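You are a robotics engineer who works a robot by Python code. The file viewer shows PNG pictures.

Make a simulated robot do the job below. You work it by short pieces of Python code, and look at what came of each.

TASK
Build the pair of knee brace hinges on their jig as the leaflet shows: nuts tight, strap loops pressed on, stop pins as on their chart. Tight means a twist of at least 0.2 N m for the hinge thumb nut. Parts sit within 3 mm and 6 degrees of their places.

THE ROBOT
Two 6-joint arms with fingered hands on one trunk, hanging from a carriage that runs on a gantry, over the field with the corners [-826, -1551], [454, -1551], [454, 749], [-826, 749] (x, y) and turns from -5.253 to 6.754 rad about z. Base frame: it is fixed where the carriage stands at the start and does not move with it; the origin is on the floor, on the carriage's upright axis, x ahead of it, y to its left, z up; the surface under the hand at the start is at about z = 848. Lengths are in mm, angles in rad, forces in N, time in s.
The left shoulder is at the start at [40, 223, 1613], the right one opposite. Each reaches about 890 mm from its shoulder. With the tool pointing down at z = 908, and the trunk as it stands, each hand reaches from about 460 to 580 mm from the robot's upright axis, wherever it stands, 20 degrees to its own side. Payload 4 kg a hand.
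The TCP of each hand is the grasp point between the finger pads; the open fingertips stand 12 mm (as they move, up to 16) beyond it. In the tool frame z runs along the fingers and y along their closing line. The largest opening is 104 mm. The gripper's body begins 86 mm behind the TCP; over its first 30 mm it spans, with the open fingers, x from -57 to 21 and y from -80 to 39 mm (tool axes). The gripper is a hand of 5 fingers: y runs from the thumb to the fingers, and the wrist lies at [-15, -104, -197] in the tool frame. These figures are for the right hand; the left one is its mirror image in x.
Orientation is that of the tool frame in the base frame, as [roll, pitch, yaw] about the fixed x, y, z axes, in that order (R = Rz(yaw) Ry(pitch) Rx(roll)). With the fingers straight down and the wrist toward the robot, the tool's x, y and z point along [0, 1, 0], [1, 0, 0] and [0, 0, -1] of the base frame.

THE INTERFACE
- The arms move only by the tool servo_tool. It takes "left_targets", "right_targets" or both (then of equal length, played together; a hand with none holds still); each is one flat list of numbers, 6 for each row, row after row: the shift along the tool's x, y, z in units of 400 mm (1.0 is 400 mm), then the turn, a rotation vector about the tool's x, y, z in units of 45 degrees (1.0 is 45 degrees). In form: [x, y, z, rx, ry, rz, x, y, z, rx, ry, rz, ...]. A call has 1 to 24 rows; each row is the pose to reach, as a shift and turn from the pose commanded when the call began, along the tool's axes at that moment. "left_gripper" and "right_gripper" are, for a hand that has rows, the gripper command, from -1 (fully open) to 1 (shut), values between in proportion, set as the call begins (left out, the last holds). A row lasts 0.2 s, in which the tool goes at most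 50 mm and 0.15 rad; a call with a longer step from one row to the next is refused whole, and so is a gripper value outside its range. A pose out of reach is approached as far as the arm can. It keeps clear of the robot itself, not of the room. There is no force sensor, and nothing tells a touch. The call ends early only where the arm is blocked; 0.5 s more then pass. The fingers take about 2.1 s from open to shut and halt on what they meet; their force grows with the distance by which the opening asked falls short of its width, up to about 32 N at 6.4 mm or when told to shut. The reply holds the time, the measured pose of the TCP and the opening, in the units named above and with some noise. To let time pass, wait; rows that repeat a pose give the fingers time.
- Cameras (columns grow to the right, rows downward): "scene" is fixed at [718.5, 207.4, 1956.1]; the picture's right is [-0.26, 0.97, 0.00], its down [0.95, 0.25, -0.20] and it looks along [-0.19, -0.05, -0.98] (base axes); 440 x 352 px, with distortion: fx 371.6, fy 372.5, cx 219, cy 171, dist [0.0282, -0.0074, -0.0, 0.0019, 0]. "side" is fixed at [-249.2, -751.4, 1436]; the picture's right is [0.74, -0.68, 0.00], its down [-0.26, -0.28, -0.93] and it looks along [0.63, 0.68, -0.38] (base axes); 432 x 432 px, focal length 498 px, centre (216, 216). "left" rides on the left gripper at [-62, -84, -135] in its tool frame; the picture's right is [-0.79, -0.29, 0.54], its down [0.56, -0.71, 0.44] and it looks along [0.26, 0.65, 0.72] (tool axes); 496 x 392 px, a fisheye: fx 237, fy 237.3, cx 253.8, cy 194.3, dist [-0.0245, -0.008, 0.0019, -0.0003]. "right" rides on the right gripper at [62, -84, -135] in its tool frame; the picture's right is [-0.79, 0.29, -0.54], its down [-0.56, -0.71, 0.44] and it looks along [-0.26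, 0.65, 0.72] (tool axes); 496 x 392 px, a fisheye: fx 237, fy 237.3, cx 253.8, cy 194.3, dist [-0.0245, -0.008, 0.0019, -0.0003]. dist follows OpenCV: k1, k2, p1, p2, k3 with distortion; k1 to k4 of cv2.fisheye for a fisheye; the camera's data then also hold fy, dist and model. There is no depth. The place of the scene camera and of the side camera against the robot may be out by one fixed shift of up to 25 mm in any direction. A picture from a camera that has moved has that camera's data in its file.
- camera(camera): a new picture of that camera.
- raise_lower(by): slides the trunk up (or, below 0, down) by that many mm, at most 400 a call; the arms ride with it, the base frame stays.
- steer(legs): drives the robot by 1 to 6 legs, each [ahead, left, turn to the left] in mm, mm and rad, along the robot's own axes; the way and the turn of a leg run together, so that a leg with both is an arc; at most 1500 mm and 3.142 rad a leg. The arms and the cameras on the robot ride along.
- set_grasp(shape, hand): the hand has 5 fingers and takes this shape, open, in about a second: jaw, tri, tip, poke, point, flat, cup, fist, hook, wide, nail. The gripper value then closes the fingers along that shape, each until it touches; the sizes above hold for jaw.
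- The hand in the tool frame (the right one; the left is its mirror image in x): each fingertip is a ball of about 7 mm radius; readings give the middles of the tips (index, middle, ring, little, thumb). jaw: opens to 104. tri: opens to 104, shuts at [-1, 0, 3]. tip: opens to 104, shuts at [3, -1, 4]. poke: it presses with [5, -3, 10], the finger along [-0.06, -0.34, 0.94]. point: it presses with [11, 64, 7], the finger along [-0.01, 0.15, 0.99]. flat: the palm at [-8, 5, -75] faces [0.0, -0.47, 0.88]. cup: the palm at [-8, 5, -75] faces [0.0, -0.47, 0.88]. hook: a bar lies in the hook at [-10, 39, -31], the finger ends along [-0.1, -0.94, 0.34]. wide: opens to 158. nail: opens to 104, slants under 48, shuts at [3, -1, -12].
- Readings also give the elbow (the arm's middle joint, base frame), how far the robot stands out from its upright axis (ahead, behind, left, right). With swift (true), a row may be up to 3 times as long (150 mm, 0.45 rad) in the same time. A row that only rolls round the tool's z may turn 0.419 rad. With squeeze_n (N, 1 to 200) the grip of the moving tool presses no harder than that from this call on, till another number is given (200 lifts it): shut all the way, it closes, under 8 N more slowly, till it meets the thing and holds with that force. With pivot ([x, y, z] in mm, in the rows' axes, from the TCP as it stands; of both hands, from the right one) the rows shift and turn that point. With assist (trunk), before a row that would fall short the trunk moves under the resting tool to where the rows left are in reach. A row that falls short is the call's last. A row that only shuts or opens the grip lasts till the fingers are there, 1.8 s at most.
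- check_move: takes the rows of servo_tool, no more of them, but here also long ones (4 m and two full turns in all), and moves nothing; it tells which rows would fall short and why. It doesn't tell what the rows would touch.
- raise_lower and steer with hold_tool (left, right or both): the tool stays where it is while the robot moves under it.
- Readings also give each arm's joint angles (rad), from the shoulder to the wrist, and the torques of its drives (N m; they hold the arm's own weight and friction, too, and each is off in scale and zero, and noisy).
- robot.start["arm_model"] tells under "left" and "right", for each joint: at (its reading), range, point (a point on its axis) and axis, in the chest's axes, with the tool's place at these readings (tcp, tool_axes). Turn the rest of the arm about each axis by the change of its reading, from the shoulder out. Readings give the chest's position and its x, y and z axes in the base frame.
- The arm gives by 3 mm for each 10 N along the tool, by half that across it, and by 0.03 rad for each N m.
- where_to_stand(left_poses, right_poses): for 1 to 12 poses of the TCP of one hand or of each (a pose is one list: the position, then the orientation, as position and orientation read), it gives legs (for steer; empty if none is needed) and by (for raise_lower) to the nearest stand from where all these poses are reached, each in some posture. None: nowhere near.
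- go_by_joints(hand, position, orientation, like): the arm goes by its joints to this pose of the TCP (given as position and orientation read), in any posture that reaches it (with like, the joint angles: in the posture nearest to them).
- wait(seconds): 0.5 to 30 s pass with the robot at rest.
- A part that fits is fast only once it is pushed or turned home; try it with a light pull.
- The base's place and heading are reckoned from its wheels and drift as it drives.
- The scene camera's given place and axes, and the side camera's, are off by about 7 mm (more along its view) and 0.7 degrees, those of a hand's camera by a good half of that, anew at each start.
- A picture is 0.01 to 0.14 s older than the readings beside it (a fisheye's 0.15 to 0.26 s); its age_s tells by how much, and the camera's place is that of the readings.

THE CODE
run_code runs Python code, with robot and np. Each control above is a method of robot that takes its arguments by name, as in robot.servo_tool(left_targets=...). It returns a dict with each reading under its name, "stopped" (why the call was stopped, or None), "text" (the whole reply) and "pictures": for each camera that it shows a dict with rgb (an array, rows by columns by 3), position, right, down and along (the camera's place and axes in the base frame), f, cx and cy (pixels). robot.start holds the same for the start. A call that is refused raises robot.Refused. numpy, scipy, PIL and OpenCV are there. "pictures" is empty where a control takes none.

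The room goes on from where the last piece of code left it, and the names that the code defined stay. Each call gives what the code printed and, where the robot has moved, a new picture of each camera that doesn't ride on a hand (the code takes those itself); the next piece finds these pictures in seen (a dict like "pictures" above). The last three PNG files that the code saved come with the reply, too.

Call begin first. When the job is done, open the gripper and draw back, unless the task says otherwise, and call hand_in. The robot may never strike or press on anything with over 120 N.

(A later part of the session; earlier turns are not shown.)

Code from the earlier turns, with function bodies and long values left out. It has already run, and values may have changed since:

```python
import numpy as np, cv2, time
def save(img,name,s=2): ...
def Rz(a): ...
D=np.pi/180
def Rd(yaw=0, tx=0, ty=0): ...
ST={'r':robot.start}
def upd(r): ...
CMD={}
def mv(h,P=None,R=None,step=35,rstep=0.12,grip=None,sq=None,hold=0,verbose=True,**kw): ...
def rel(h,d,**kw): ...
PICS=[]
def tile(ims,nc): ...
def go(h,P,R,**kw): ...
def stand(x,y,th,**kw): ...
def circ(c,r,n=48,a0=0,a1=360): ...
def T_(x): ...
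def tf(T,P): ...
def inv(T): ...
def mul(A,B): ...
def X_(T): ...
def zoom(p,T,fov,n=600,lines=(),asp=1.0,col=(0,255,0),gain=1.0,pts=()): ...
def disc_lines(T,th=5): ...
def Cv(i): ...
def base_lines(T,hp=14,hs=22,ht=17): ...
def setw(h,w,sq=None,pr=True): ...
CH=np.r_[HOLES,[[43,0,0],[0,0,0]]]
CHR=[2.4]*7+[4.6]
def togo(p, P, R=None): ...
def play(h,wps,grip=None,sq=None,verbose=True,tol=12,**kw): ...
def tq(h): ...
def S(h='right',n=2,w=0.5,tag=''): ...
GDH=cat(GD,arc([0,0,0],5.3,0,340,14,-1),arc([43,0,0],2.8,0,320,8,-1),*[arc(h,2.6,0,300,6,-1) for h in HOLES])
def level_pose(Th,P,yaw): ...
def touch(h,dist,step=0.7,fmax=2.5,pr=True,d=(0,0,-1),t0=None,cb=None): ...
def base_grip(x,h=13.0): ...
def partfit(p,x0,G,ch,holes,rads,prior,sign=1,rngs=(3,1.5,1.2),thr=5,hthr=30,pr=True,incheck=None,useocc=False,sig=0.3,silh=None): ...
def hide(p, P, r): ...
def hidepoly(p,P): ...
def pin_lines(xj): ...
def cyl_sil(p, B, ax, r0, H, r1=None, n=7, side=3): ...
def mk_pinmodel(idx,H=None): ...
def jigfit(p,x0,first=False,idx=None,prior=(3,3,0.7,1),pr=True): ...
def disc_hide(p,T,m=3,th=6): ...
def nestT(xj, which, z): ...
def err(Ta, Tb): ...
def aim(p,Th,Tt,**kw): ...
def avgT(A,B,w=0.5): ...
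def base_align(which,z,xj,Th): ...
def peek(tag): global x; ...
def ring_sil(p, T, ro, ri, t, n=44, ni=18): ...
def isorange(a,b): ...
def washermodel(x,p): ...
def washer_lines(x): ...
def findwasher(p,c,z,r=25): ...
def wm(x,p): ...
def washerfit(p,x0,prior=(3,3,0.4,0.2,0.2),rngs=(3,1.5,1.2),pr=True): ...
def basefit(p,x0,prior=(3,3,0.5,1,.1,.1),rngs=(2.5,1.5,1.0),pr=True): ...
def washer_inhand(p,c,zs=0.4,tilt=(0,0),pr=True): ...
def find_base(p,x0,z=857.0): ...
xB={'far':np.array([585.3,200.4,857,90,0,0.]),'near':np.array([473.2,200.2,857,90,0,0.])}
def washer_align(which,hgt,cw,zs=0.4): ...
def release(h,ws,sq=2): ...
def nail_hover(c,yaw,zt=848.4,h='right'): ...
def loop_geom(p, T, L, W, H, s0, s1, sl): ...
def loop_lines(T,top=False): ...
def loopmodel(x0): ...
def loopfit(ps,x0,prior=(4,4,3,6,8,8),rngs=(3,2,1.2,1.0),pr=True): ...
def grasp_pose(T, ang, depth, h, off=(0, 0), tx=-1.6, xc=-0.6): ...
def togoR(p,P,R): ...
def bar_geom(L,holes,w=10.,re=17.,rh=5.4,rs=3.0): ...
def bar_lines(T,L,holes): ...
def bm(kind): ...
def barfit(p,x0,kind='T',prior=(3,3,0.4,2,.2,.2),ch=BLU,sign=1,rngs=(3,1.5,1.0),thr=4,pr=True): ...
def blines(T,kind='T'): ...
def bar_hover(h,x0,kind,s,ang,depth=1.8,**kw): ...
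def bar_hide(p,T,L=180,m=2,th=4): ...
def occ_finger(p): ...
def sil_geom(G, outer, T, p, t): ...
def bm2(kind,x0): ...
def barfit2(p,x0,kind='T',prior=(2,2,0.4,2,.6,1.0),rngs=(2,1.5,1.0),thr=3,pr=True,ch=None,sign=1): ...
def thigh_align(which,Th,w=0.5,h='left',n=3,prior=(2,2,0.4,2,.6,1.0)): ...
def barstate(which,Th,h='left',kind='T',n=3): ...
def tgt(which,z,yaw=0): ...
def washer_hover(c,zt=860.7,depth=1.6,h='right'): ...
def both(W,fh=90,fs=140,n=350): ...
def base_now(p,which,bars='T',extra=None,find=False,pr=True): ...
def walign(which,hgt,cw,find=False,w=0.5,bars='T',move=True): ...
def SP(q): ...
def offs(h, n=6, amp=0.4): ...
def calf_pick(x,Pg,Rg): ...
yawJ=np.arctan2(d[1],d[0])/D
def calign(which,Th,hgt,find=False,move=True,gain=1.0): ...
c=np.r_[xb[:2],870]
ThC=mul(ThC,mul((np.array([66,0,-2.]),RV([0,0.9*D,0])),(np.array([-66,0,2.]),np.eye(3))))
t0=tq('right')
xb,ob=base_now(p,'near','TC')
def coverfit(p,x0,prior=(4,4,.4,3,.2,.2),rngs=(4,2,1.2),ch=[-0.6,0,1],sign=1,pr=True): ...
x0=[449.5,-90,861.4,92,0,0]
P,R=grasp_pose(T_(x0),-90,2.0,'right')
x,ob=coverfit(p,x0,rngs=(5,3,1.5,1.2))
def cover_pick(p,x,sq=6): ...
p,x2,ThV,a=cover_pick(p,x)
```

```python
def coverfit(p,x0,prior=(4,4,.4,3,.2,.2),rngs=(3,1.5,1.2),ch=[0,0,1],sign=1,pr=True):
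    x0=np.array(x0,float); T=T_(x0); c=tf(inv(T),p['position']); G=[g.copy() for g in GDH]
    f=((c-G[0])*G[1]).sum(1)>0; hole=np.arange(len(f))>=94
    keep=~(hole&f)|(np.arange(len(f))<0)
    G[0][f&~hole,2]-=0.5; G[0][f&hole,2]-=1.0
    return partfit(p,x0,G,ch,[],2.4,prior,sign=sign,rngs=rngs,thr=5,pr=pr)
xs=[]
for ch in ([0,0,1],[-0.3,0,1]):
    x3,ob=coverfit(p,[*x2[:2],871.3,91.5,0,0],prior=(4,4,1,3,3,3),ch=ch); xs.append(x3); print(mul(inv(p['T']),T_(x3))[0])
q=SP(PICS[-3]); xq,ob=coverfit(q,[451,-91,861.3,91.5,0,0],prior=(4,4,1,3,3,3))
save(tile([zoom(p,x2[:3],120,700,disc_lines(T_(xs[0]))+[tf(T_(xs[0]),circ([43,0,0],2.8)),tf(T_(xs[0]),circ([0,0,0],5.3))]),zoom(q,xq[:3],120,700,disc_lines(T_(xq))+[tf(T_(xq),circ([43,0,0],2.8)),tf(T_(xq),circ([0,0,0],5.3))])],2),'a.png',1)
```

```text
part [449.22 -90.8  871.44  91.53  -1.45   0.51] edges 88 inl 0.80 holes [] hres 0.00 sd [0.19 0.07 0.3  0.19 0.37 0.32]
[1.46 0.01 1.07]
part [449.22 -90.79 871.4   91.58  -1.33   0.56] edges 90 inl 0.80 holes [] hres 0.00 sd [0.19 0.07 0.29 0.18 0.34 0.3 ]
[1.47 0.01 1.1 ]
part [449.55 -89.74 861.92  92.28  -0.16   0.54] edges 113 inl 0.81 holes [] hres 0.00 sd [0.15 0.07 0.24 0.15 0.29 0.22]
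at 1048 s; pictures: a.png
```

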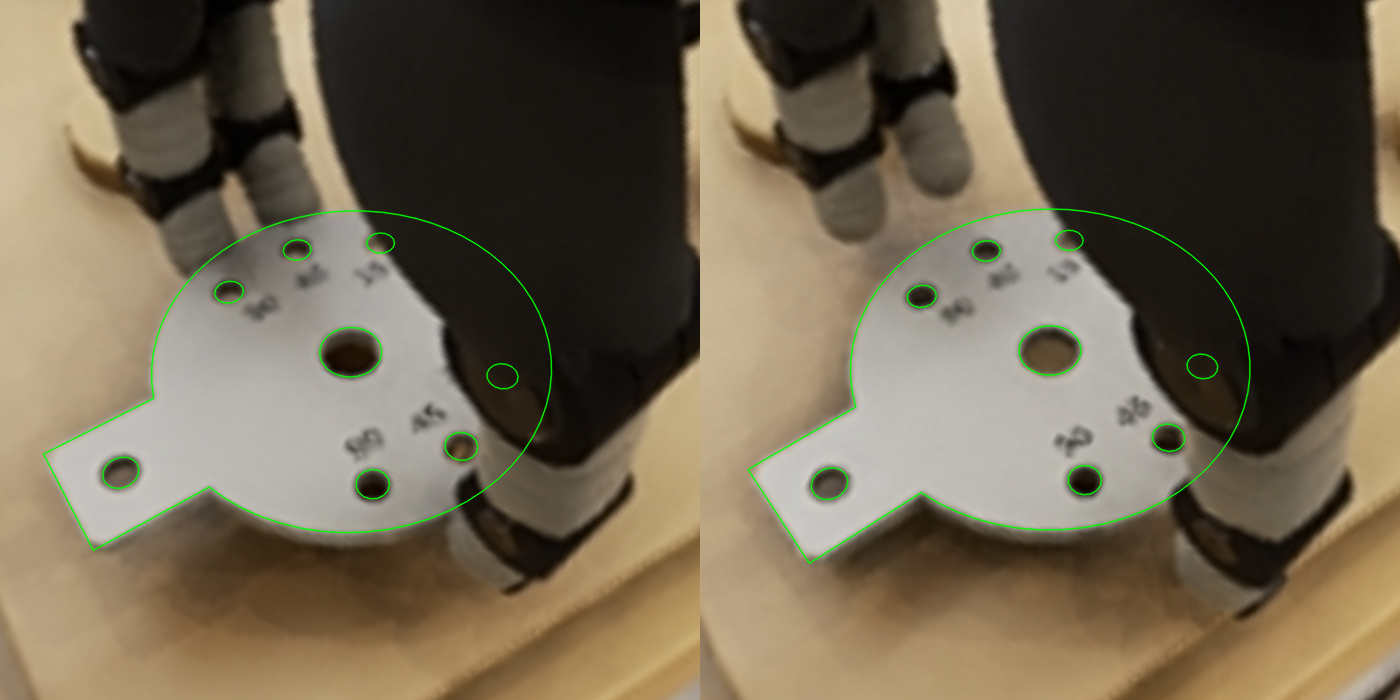

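```python
x3=xs[0].copy(); x3[5]-=0.4; ThV=mul(inv(p['T']),T_(x3)); ThV=(ThV[0]+[-0.15,0.2,0.35],ThV[1])
rel('right',[0,0,45],step=10,verbose=False)
p=S('right',3); x4,ob=coverfit(p,X_(mul(p['T'],ThV)),prior=(4,4,1,3,3,3)); print(mul(inv(p['T']),T_(x4))[0],X_(mul(p['T'],ThV)))
stand(40,480,0)
def valign(which,Th,find=False,pr=True,bars='TC'):
    p=S('right',3); Tb=mul(p['T'],Th)
    x,obb=coverfit(p,X_(Tb),prior=(2,2,1.0,1.5,1.5,1.5),rngs=(2,1.2,1),pr=False)
    q=dict(p); disc_hide(q,Tb,m=2,th=4); xb,ob=base_now(q,which,bars,find=find,pr=False)
    T=T_([*xb[:4],0,0]); e=err(Tb,T)
    # command that would put the cover on the base's axis, at the height of the base top
    Pc,Rc=aim(p,Th,T)
    if pr: print('nom',e,'| fit',err(T_(x),T),'n',ob[2].sum(),xb[:4],'cmd0',Pc)
    return p,x,xb,Pc,Rc
P,R=level_pose(ThV,[585.8,199.8,905],90.3); go('right',P+[0,-45,10],R,step=15,rstep=0.05,verbose=False)
L=[]
for d in ([0,-45,-8],[0,-25,-8],[0,0,-8]):
    go('right',P+d,R,step=10,verbose=False); p,x,xb,Pc,Rc=valign('far',ThV,find=not L); L.append(Pc)
    if len(L)==1: a=zoom(p,[*xb[:2],870],150,700,disc_lines(mul(p['T'],ThV))+base_lines(T_(xb),12,21,16))
c=np.r_[xb[:2],872]
save(tile([a,zoom(p,c,150,700,disc_lines(mul(p['T'],ThV))+base_lines(T_(xb),12,21,16))],2),'a.png',1)
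```

```text
part [451.34 -88.54 916.29  91.4   -2.27  -0.07] edges 86 inl 0.78 holes [] hres 0.00 sd [0.21 0.07 0.32 0.19 0.35 0.34]
[1.32 0.5  1.51] [451.04 -88.57 916.37  91.58  -1.37   0.1 ]
drive None [41.0, 482.8, -0.003] [41.8, 484.6, 1422.1]
nom [ -0.31 -45.45  38.58   0.    -0.08  -0.19] | fit [ -0.43 -45.35  38.52   0.03  -0.04   0.03] n 80 [586.56 200.07 857.75  90.56] cmd0 [585.91 198.89 859.79]
nom [ -0.61 -24.53  39.98  -0.03   0.    -0.01] | fit [ -1.01 -24.33  40.31  -0.06   0.47   0.11] n 51 [586.22 199.63 857.45  90.35] cmd0 [586.21 197.97 858.39]
nom [-0.5   1.07 39.37 -0.05 -0.06  0.73] | fit [-0.82  1.25 39.64 -0.16  0.33  0.89] n 38 [585.63 199.27 857.1   89.59] cmd0 [586.09 197.38 859.  ]
at 1058 s; pictures: scene, side, a.png
```

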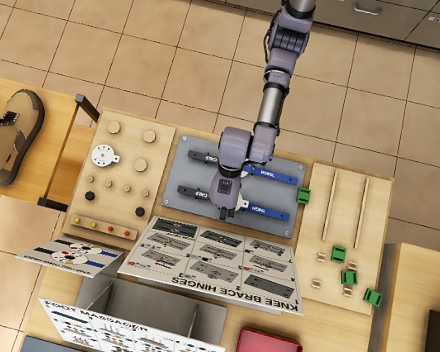

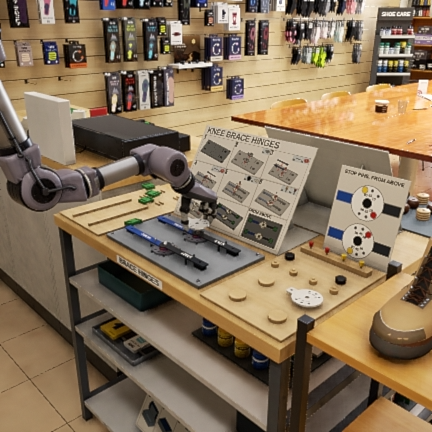

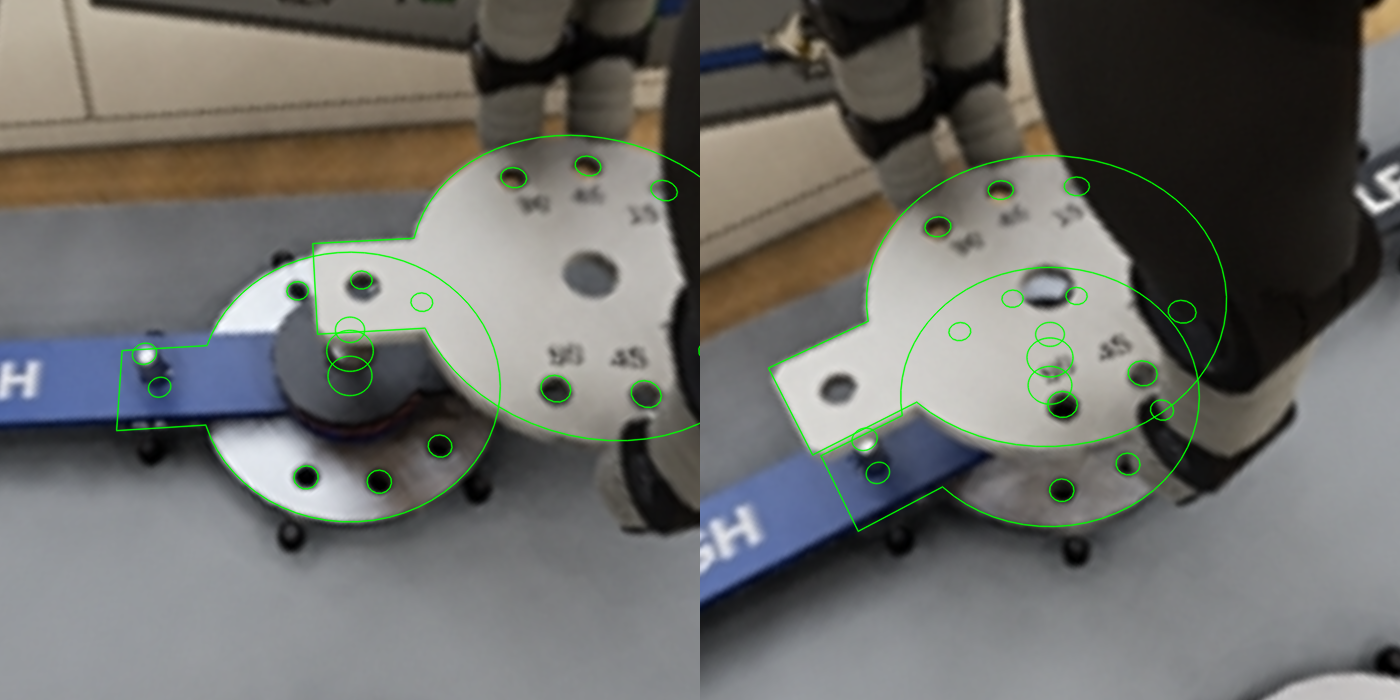

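```python
Pm=np.array([586.15,197.8,859.0]); go('right',Pm+[0,0,28],R,step=5,verbose=False)
p,x,xb,Pc,Rc=valign('far',ThV)
t0=tq('right'); touch('right',7,1,2.5)
p,x,xb,Pc,Rc=valign('far',ThV)
def vlines(T): return [tf(T,circ([43,0,0],2.8)),tf(T,circ([0,0,0],5.3))]
def plines(xb): T=T_([*xb[:4],0,0]); return [tf(T,circ([0,0,21],3)),tf(T,circ([43,0,16],2.5))]
save(tile([zoom(p,c+[0,18,0],110,700),zoom(p,c+[0,18,0],110,700,vlines(mul(p['T'],ThV))+plines(xb)+base_lines(T_(xb))[:7])],2),'a.png',1)
```

```text
nom [-0.39 -0.48 28.52 -0.01 -0.08  0.62] | fit [-0.69 -0.35 28.61 -0.17  0.11  0.87] n 27 [586.45 199.67 856.93  89.69] cmd0 [586.53 198.28 858.48]
touch 886.0:0.7 885.0:1.1 884.0:1.6 883.0:0.3 882.0:1.3 881.0:-1.1 880.0:0.1 F [-0.36 -0.26  0.09] read [585.8 198.4 879.5] 
nom [-0.04  0.38 21.38  0.    0.02  0.09] | fit [-0.37  0.51 21.44 -0.16  0.26  0.28] n 26 [586.43 200.49 856.94  90.24] cmd0 [586.19 197.42 858.62]
at 1064 s; pictures: scene, side, a.png
```

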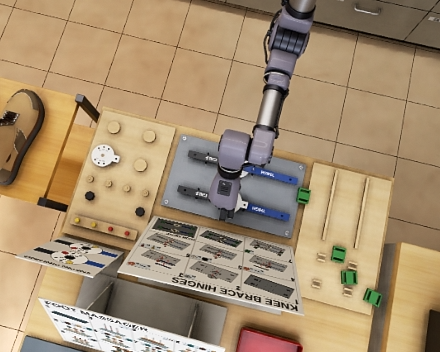

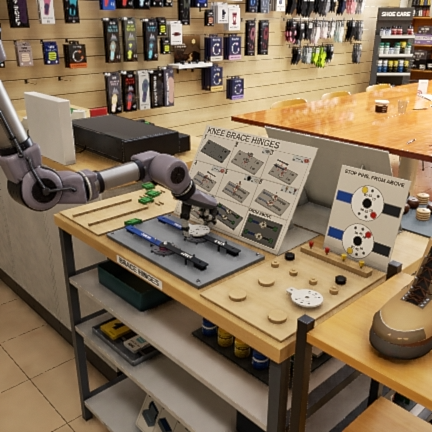

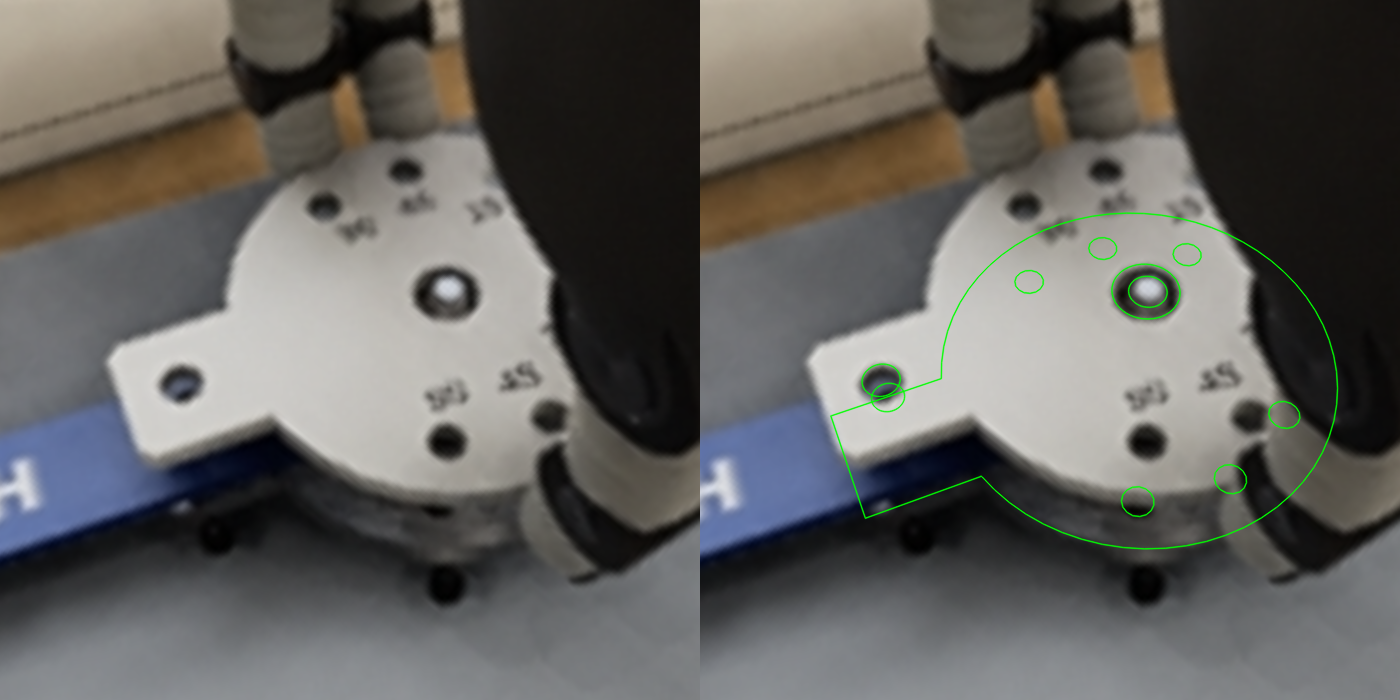

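```python
rel('right',[0.3,-0.1,0],verbose=False)
ims=[]
for dz in (2.8,2.1):
    hit=touch('right',dz,0.7,2.5,t0=t0)
    p,x,xb,Pc,Rc=valign('far',ThV); ims.append(zoom(p,c+[0,18,0],100,700,vlines(mul(p['T'],ThV))))
    if hit or np.abs(err(T_(x),mul(p['T'],ThV))[3:5]).max()>1.5: break
save(tile(ims,2),'a.png',1)
```

```text
touch 879.3:1.3 878.6:-0.5 877.9:2.2 877.2:2.4 F [-1.29  0.58  2.42] read [586.9 198.9 878.1] 
nom [ 0.06  0.59 18.88 -0.   -0.03 -2.97] | fit [-0.39  0.74 19.1  -0.11  0.34 -2.79] n 23 [587.   199.92 856.94  93.28] cmd0 [586.46 197.1  858.32]
touch 876.5:1.9 875.8:1.6 875.1:0.2 F [ 0.67 -0.02  0.24] read [586.  197.  875.7] 
nom [ 0.15 -0.21 16.6  -0.06 -0.01 -3.73] | fit [-0.2  -0.03 16.59 -0.22  0.19 -3.65] n 21 [585.6  199.74 856.84  94.06] cmd0 [586.39 197.9  858.5 ]
at 1068 s; pictures: scene, side, a.png
```

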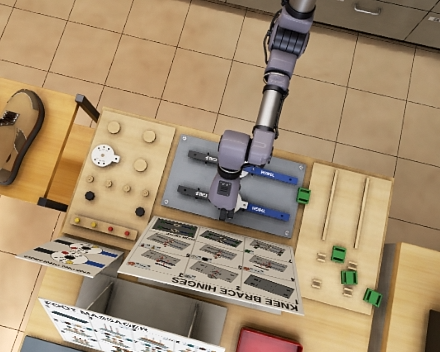

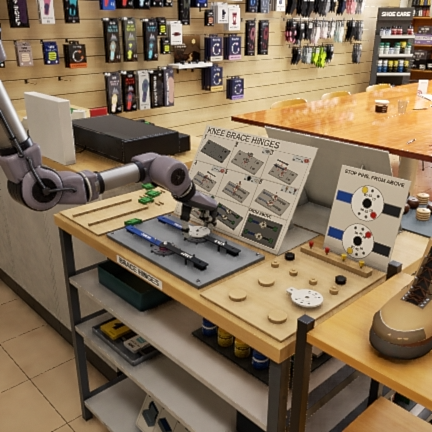

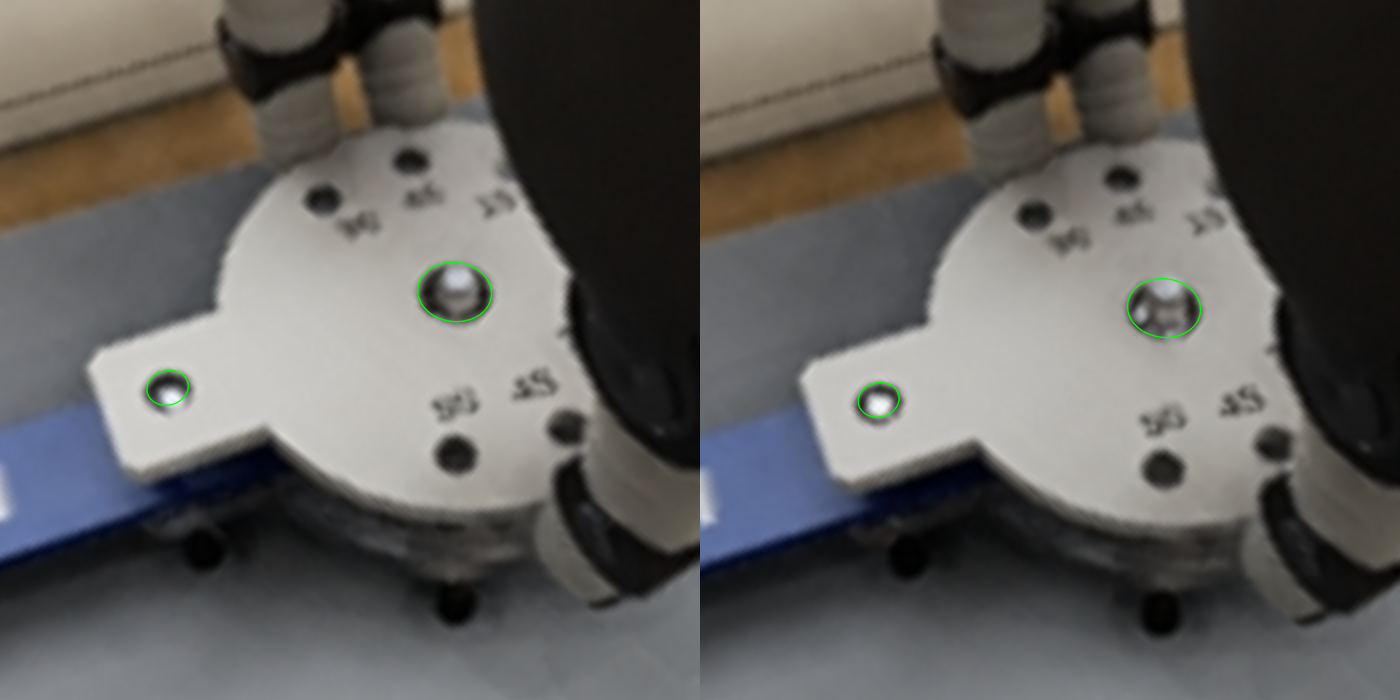

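```python
xB['far'][3]=90.3
hit=touch('right',3.5,0.7,3,t0=t0)
p,x,xb,Pc,Rc=valign('far',ThV); a=zoom(p,c+[0,18,0],100,700,vlines(mul(p['T'],ThV))); xB['far'][3]=90.3
release('right',[66,71,80])
rel('right',[0,0,12],step=6,verbose=False); rel('right',[0,-30,18],verbose=False)
p=S('right',3); x,ob=coverfit(p,[*xb[:2],872.3,90.3,0,0],prior=(3,3,2,2,2,2))
q=SP(PICS[-1]); xn,ob=base_now(q,'near','TC',find=True); print('cover top over near base top',x[2]-xn[2])
save(tile([a,zoom(p,c+[0,10,0],110,700,disc_lines(T_(x)))],2),'a.png',1)
xCov={'far':x}
```

```text
touch 874.4:0.9 873.7:1.2 873.0:1.1 872.3:1.2 871.6:-0.4 F [ 0.55 -0.01 -0.45] read [587.1 198.  873.1] 
nom [ 0.8   0.18 13.38  0.01 -0.08 -2.73] | fit [ 0.97  0.34 13.92  1.6   1.75 -3.84] n 24 [587.31 200.18 856.84  93.1 ] cmd0 [585.71 197.52 858.22]
part [587.19 200.88 872.55  90.18  -0.11   0.16] edges 148 inl 0.84 holes [] hres 0.00 sd [0.1  0.05 0.19 0.13 0.22 0.23]
part [474.09 200.91 857.94  90.2    0.01  -0.  ] edges 78 inl 0.95 holes [] hres 0.00 sd [0.04 0.05 0.26 0.12 0.1  0.1 ]
cover top over near base top 14.614881469807187
at 1078 s; pictures: scene, side, a.png
```

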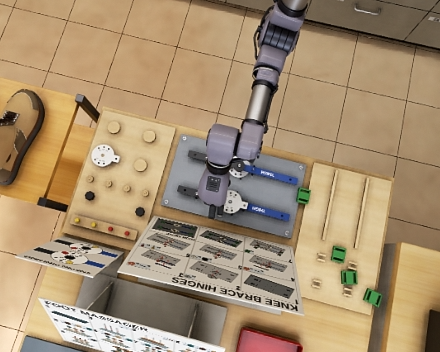

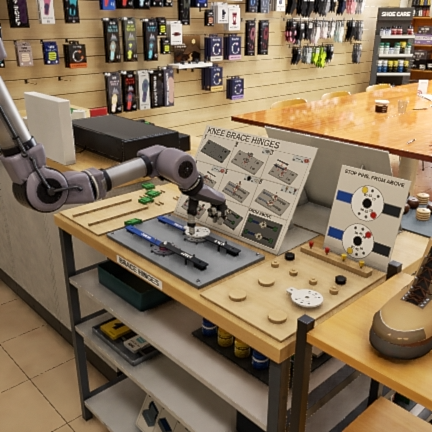

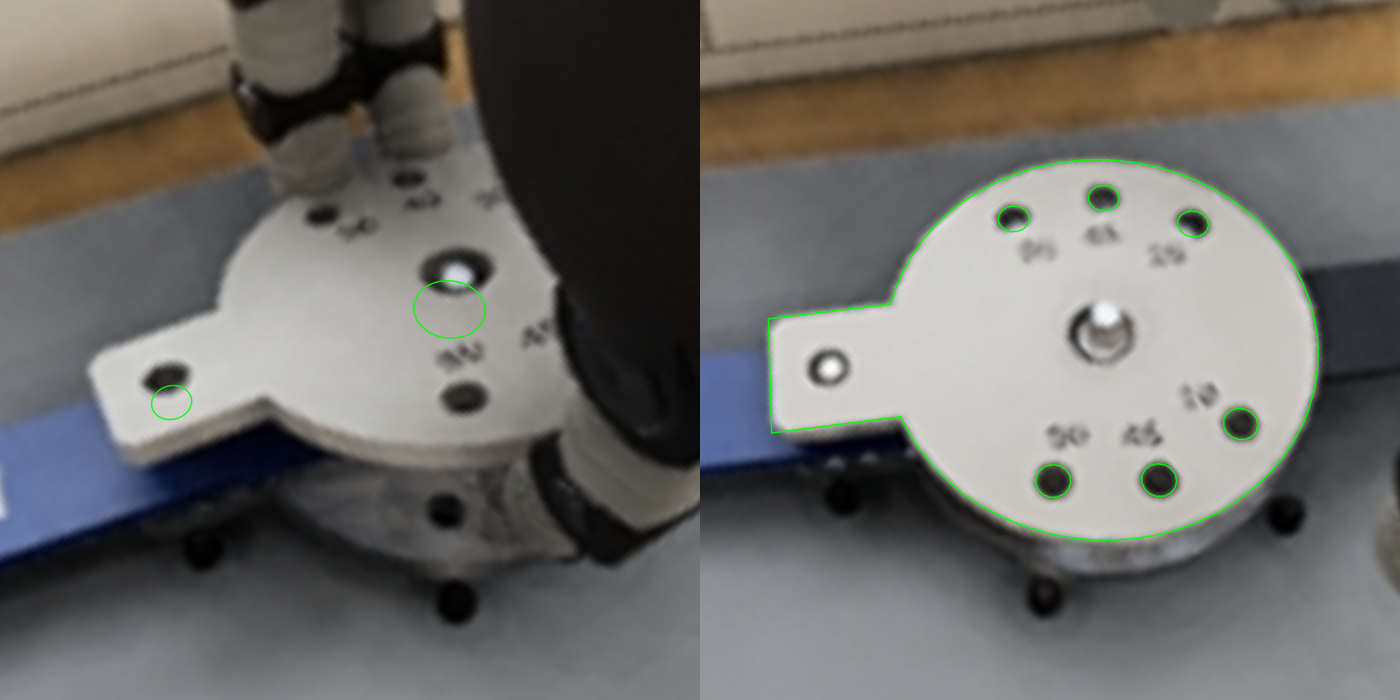

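```python
setw('right',80,sq=200,pr=False)
rel('right',[-20,0,40],verbose=False)
stand(20,75,0)
x0=[543.5,-209,861.4,90,0,0]
P,R=grasp_pose(T_(x0),-90,2.0,'right')
go('right',P+[0,0,70],R,verbose=False); go('right',P+[0,-10,36],R,verbose=False)
p=S('right',3); x,ob=coverfit(p,x0,rngs=(5,3,1.5,1.2))
save(tile([zoom(p,x[:3],140,700,disc_lines(T_(x)),gain=1.0),cv2.resize(p['rgb'],None,fx=1.7,fy=1.7)],2),'a.png',1)
```

```text
drive None [16.2, 83.9, 0.0] [21.1, 80.1, 1423.1]
part [ 544.18 -209.79  861.61   90.06    0.11    0.03] edges 148 inl 0.92 holes [] hres 0.00 sd [0.09 0.06 0.17 0.11 0.15 0.15]
at 1084 s; pictures: scene, side, a.png
```

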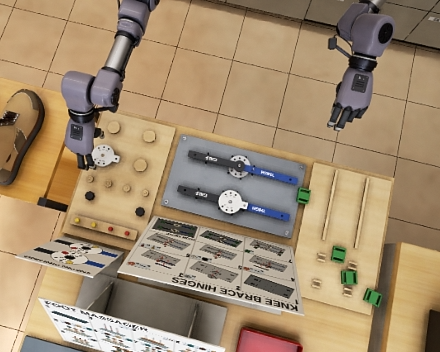

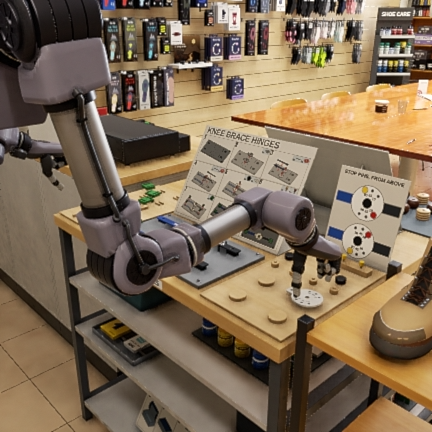

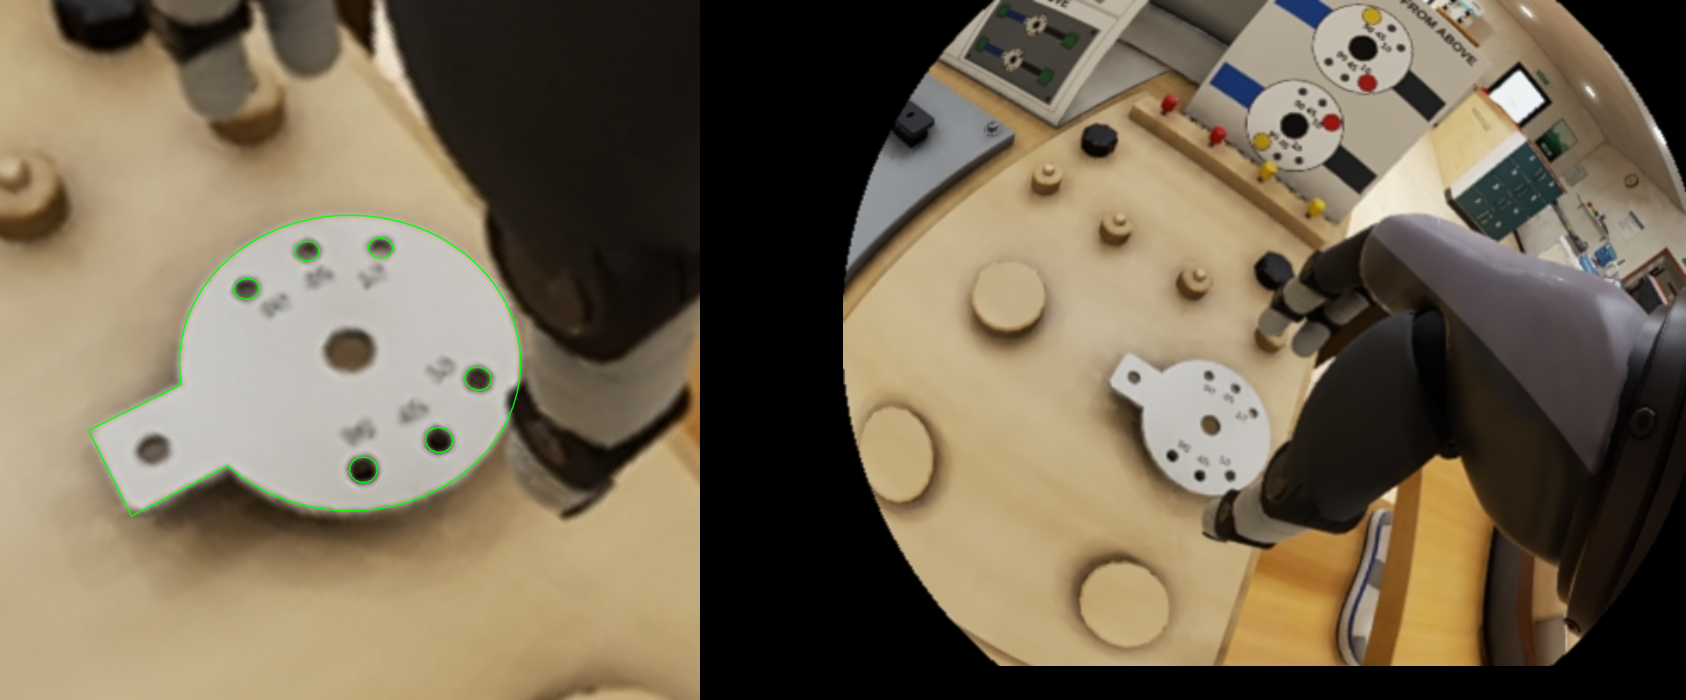

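```python
p,x2,ThV,a=cover_pick(p,x)
save(tile([a,zoom(p,x2[:3],130,600,disc_lines(T_(x2)))],2),'a.png',1)
```

```text
part [ 544.67 -210.1   861.4    90.      0.07    0.16] edges 119 inl 0.82 holes [] hres 0.00 sd [0.12 0.07 0.2  0.12 0.16 0.15]
part [ 544.54 -209.51  861.14   90.09    0.03    0.21] edges 115 inl 0.83 holes [] hres 0.00 sd [0.12 0.07 0.2  0.12 0.16 0.15]
part [ 545.27 -209.85  862.04   90.11   -0.01    0.03] edges 114 inl 0.81 holes [] hres 0.00 sd [0.13 0.06 0.21 0.12 0.17 0.15]
[[ 544.44 -209.73  861.88]
 [ 544.22 -209.98  862.75]
 [ 544.08 -209.98  862.35]
 [ 544.25 -210.12  861.08]]
offs [ 0.66 -0.48  1.19] sd [0.49 0.55 0.41]
touch 863.7:-0.4 862.7:0.0 861.7:0.1 F [-0.33 -0.08  0.1 ] read [ 545.1 -208.7  862.3] 
right w 73.1 idx [ 8.6 42.3  4.2] mid [-10.1  43.    4.4] thumb [ -0.5 -45.1   2.9]
62.4 [[9.5, 37.4, 4.4], [-10.2, 38.1, 3.8], [-26.8, -6.5, -65.0], [-41.8, -7.1, -68.8], [-0.5, -40.2, 2.3]]
part [ 544.49 -209.47  862.13   91.16   -0.01    0.43] edges 87 inl 0.80 holes [] hres 0.00 sd [0.18 0.08 0.27 0.17 0.31 0.3 ]
part [ 544.75 -211.46  871.69   90.54   -0.52    0.42] edges 86 inl 0.78 holes [] hres 0.00 sd [0.2  0.09 0.31 0.17 0.3  0.31]
[-0.55  0.22  0.37] 62.4
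at 1097 s; pictures: scene, side, a.png
```

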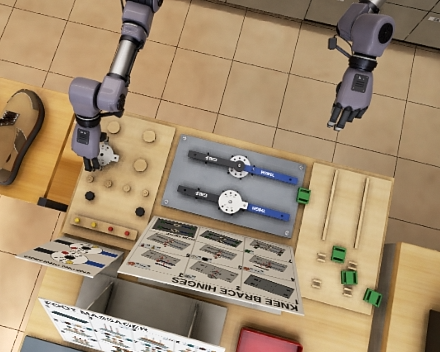

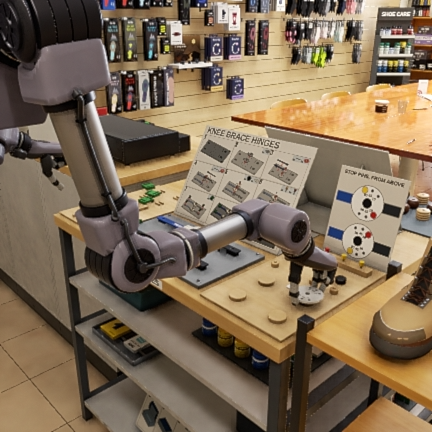

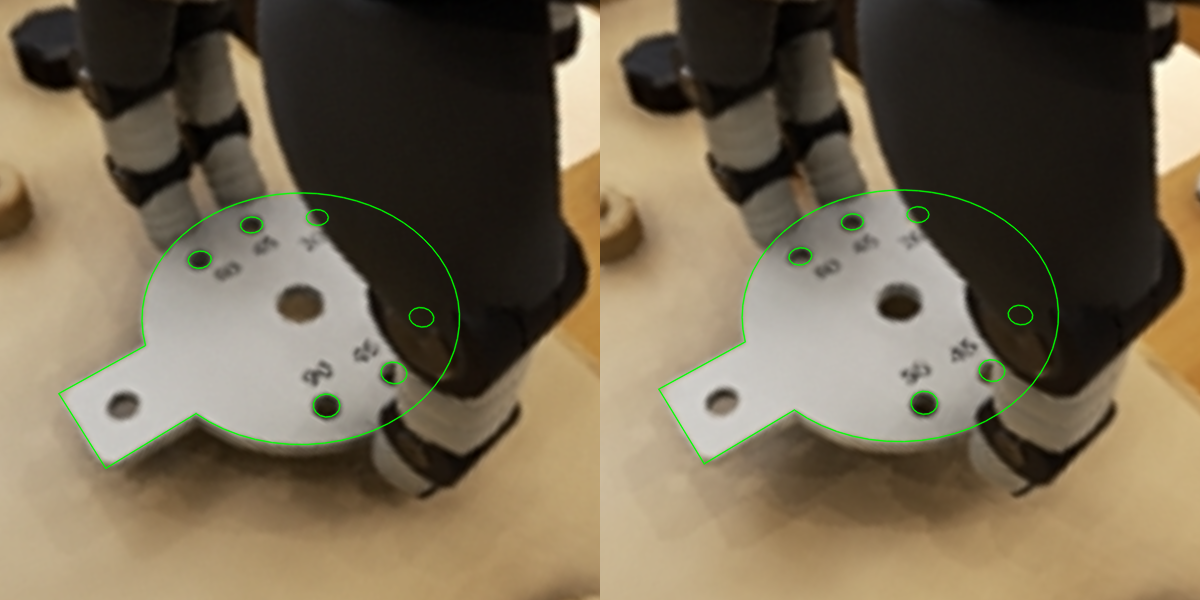

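```python
x3=x2.copy(); x3[5]-=0.4; ThV=mul(inv(p['T']),T_(x3)); ThV=(ThV[0]+[-0.15,0.2,0.35],ThV[1])
rel('right',[0,20,45],step=8,verbose=False)
p=S('right',3); x4,ob=coverfit(p,X_(mul(p['T'],ThV)),prior=(4,4,1,3,3,3)); print(mul(inv(p['T']),T_(x4))[0],X_(mul(p['T'],ThV)))
stand(-60,480,0)
P,R=level_pose(ThV,[473.3,199.8,905],89.8); go('right',P+[0,-45,10],R,step=10,rstep=0.05,verbose=False)
L=[]; xB['near'][3]=89.8
for d in ([0,-45,-8],[0,-25,-8],[0,0,-8]):
    go('right',P+d,R,step=8,verbose=False); p,x,xb,Pc,Rc=valign('near',ThV,find=not L); L.append(Pc)
    if len(L)==1: a=zoom(p,[*xb[:2],870],150,700,disc_lines(mul(p['T'],ThV))+base_lines(T_(xb),12,21,16))
c=np.r_[xb[:2],872]
Pm=(L[0]+L[1]+2*L[2])/4; go('right',Pm+[0,0,29],R,step=5,verbose=False)
p,x,xb,Pc,Rc=valign('near',ThV)
t0=tq('right'); touch('right',7,1,2.5)
p,x,xb,Pc,Rc=valign('near',ThV)
save(tile([a,zoom(p,c+[0,18,0],110,700,vlines(mul(p['T'],ThV))+plines(xb))],2),'a.png',1)
```

```text
part [ 544.69 -190.15  916.2    90.62    0.07   -0.11] edges 83 inl 0.75 holes [] hres 0.00 sd [0.21 0.09 0.3  0.18 0.36 0.35]
[-0.56  0.45  1.07] [ 544.65 -190.3   916.55   90.55   -0.5     0.  ]
drive None [-61.4, 479.3, 0.003] [-61.6, 476.9, 1422.6]
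nom [  0.86 -44.66  38.29  -0.39   0.11  -0.13] | fit [  0.64 -44.54  38.78   0.26   1.36   0.27] n 82 [473.36 201.84 857.7   90.05] cmd0 [472.01 200.15 859.43]
nom [  0.32 -24.58  38.53  -0.42   0.17   0.23] | fit [  0.22 -24.54  38.87   0.12   1.17   0.58] n 58 [472.73 200.71 857.58  89.67] cmd0 [472.56 200.07 859.19]
nom [ 0.1  -0.18 39.1  -0.44  0.06  0.12] | fit [-0.2  -0.08 39.75  0.05  1.3   0.45] n 35 [473.14 200.35 857.05  89.81] cmd0 [472.77 200.68 858.62]
nom [-0.83  0.82 29.47 -0.4   0.09  0.56] | fit [-1.04  0.91 30.03  0.17  1.21  0.98] n 23 [473.46 200.43 856.87  89.35] cmd0 [473.36 199.57 858.5 ]
touch 887.0:-0.5 886.0:-0.2 885.0:-1.9 884.0:-0.6 883.0:0.1 882.0:1.7 881.0:0.8 F [-1.11 -0.28  0.84] read [473.2 201.1 880.5] 
nom [ 0.52  0.83 22.74 -0.37  0.12  0.56] | fit [ 0.17  0.97 23.4   0.34  1.45  0.98] n 21 [472.7  200.2  856.89  89.31] cmd0 [472.02 199.56 858.23]
at 1114 s; pictures: scene, side, a.png
```

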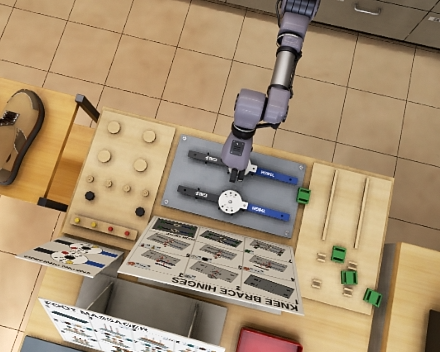

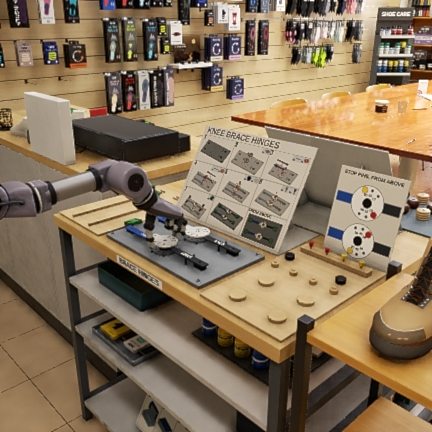

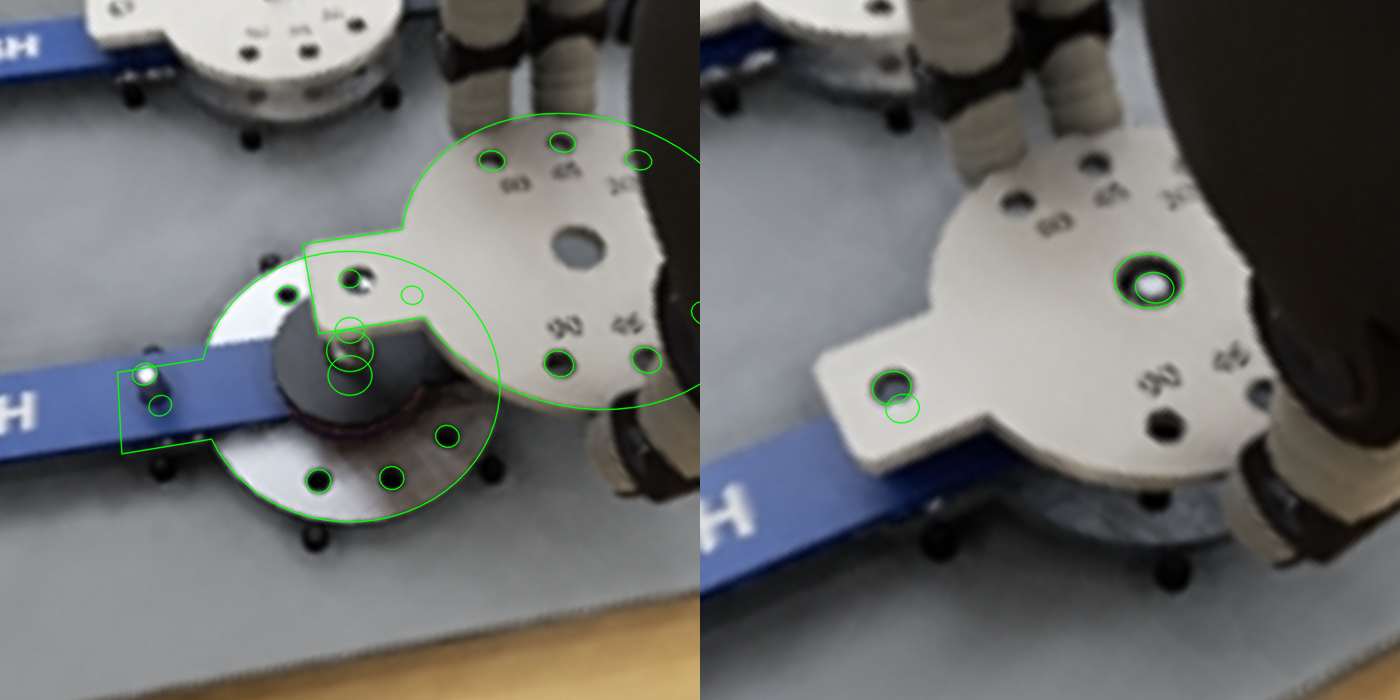

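```python
mv('right',CMD['right'][0]+[0,-0.6,0],Rz(-0.4*D)@CMD['right'][1],verbose=False)
ims=[]
for dz in (3.5,2.1):
    hit=touch('right',dz,0.7,2.5,t0=t0); xB['near'][3]=89.8
    p,x,xb,Pc,Rc=valign('near',ThV); ims.append(zoom(p,c+[0,18,0],100,700,vlines(mul(p['T'],ThV))))
    if hit or np.abs(err(T_(x),mul(p['T'],ThV))[3:5]).max()>2.5: break
save(tile(ims,2),'a.png',1)
```

```text
touch 880.3:-0.7 879.6:-2.6 878.9:-1.8 878.2:-0.5 877.5:-2.1 F [ 1.48 -0.49 -2.13] read [473.3 200.5 878.5] 
nom [ 0.42  0.28 20.47  0.07  0.18 -2.95] | fit [ 0.21  0.35 20.89  0.77  1.28 -2.53] n 25 [474.13 200.07 856.81  92.43] cmd0 [472.07 199.5  857.  ]
touch 876.8:0.2 876.1:0.3 875.4:0.2 F [-0.28  0.12  0.23] read [472.7 200.7 873.4] 
nom [-0.35  0.9  15.79  0.07  0.28 -0.81] | fit [ 0.44 -0.6  16.76 -1.19  0.23  0.22] n 17 [474.43 200.3  856.98  90.23] cmd0 [472.86 198.89 859.57]
at 1120 s; pictures: scene, side, a.png
```

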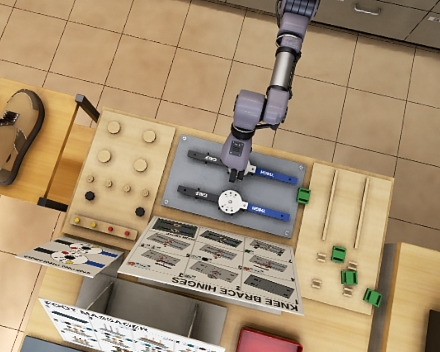

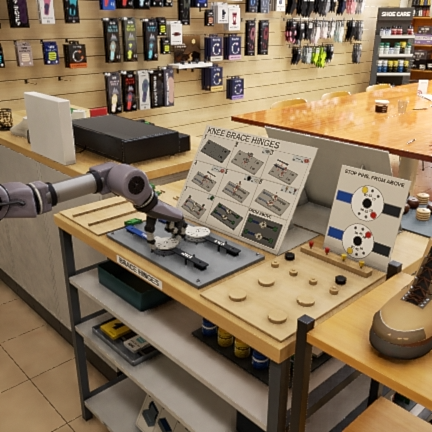

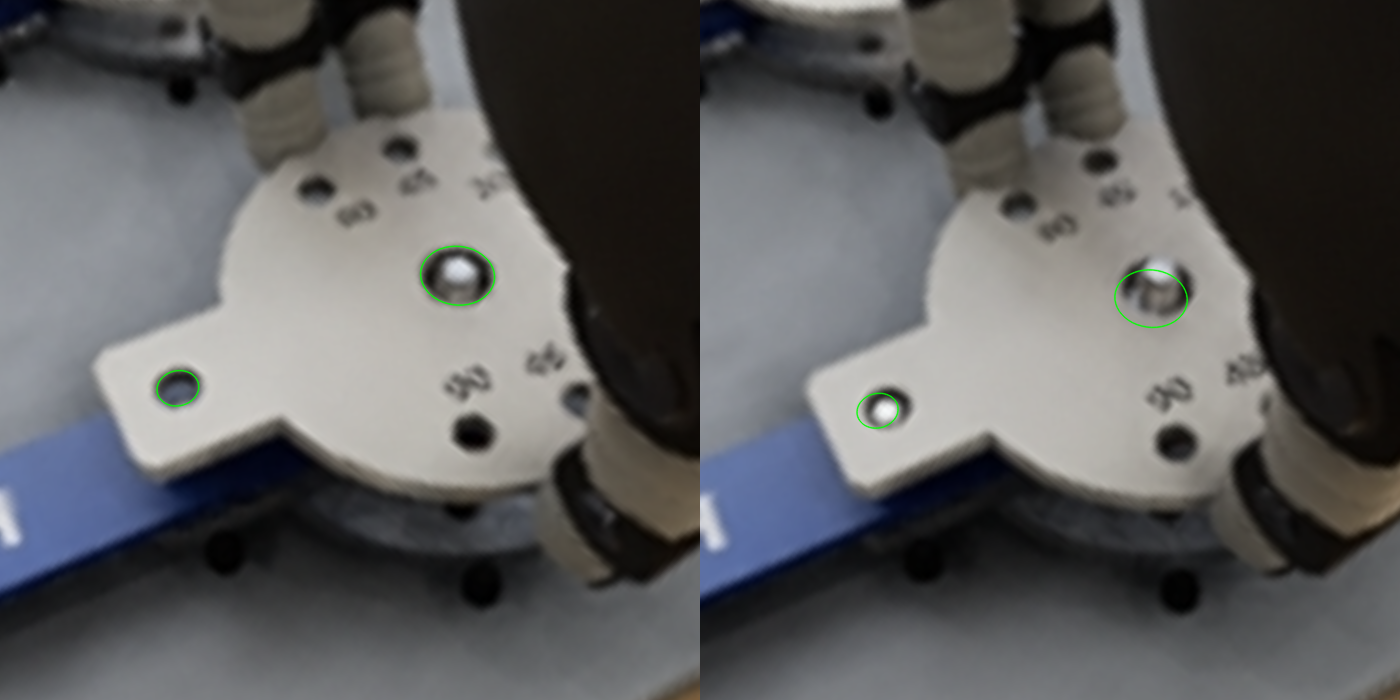

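```python
release('right',[66,71,80])
rel('right',[0,0,12],step=6,verbose=False); rel('right',[0,-30,18],verbose=False)
p=S('right',3); x,ob=coverfit(p,[473.5,200.3,872.3,89.8,0,0],prior=(3,3,2,2,2,2))
xf,ob=coverfit(p,[586.5,200.5,872.3,90.2,0,0],prior=(3,3,2,2,2,2))
save(tile([zoom(p,c+[0,10,0],110,700,disc_lines(T_(x))),zoom(p,xf[:3]+[0,10,0],110,700,disc_lines(T_(xf)))],2),'a.png',1)
xCov['near']=x
```

```text
part [473.46 198.25 875.41  85.48   5.53  -0.15] edges 152 inl 0.80 holes [] hres 0.00 sd [0.1  0.05 0.19 0.12 0.23 0.23]
part [585.95 201.31 872.11  90.45  -0.04   0.03] edges 133 inl 0.86 holes [] hres 0.00 sd [0.48 0.07 0.4  0.23 0.21 0.2 ]
at 1128 s; pictures: scene, side, a.png
```

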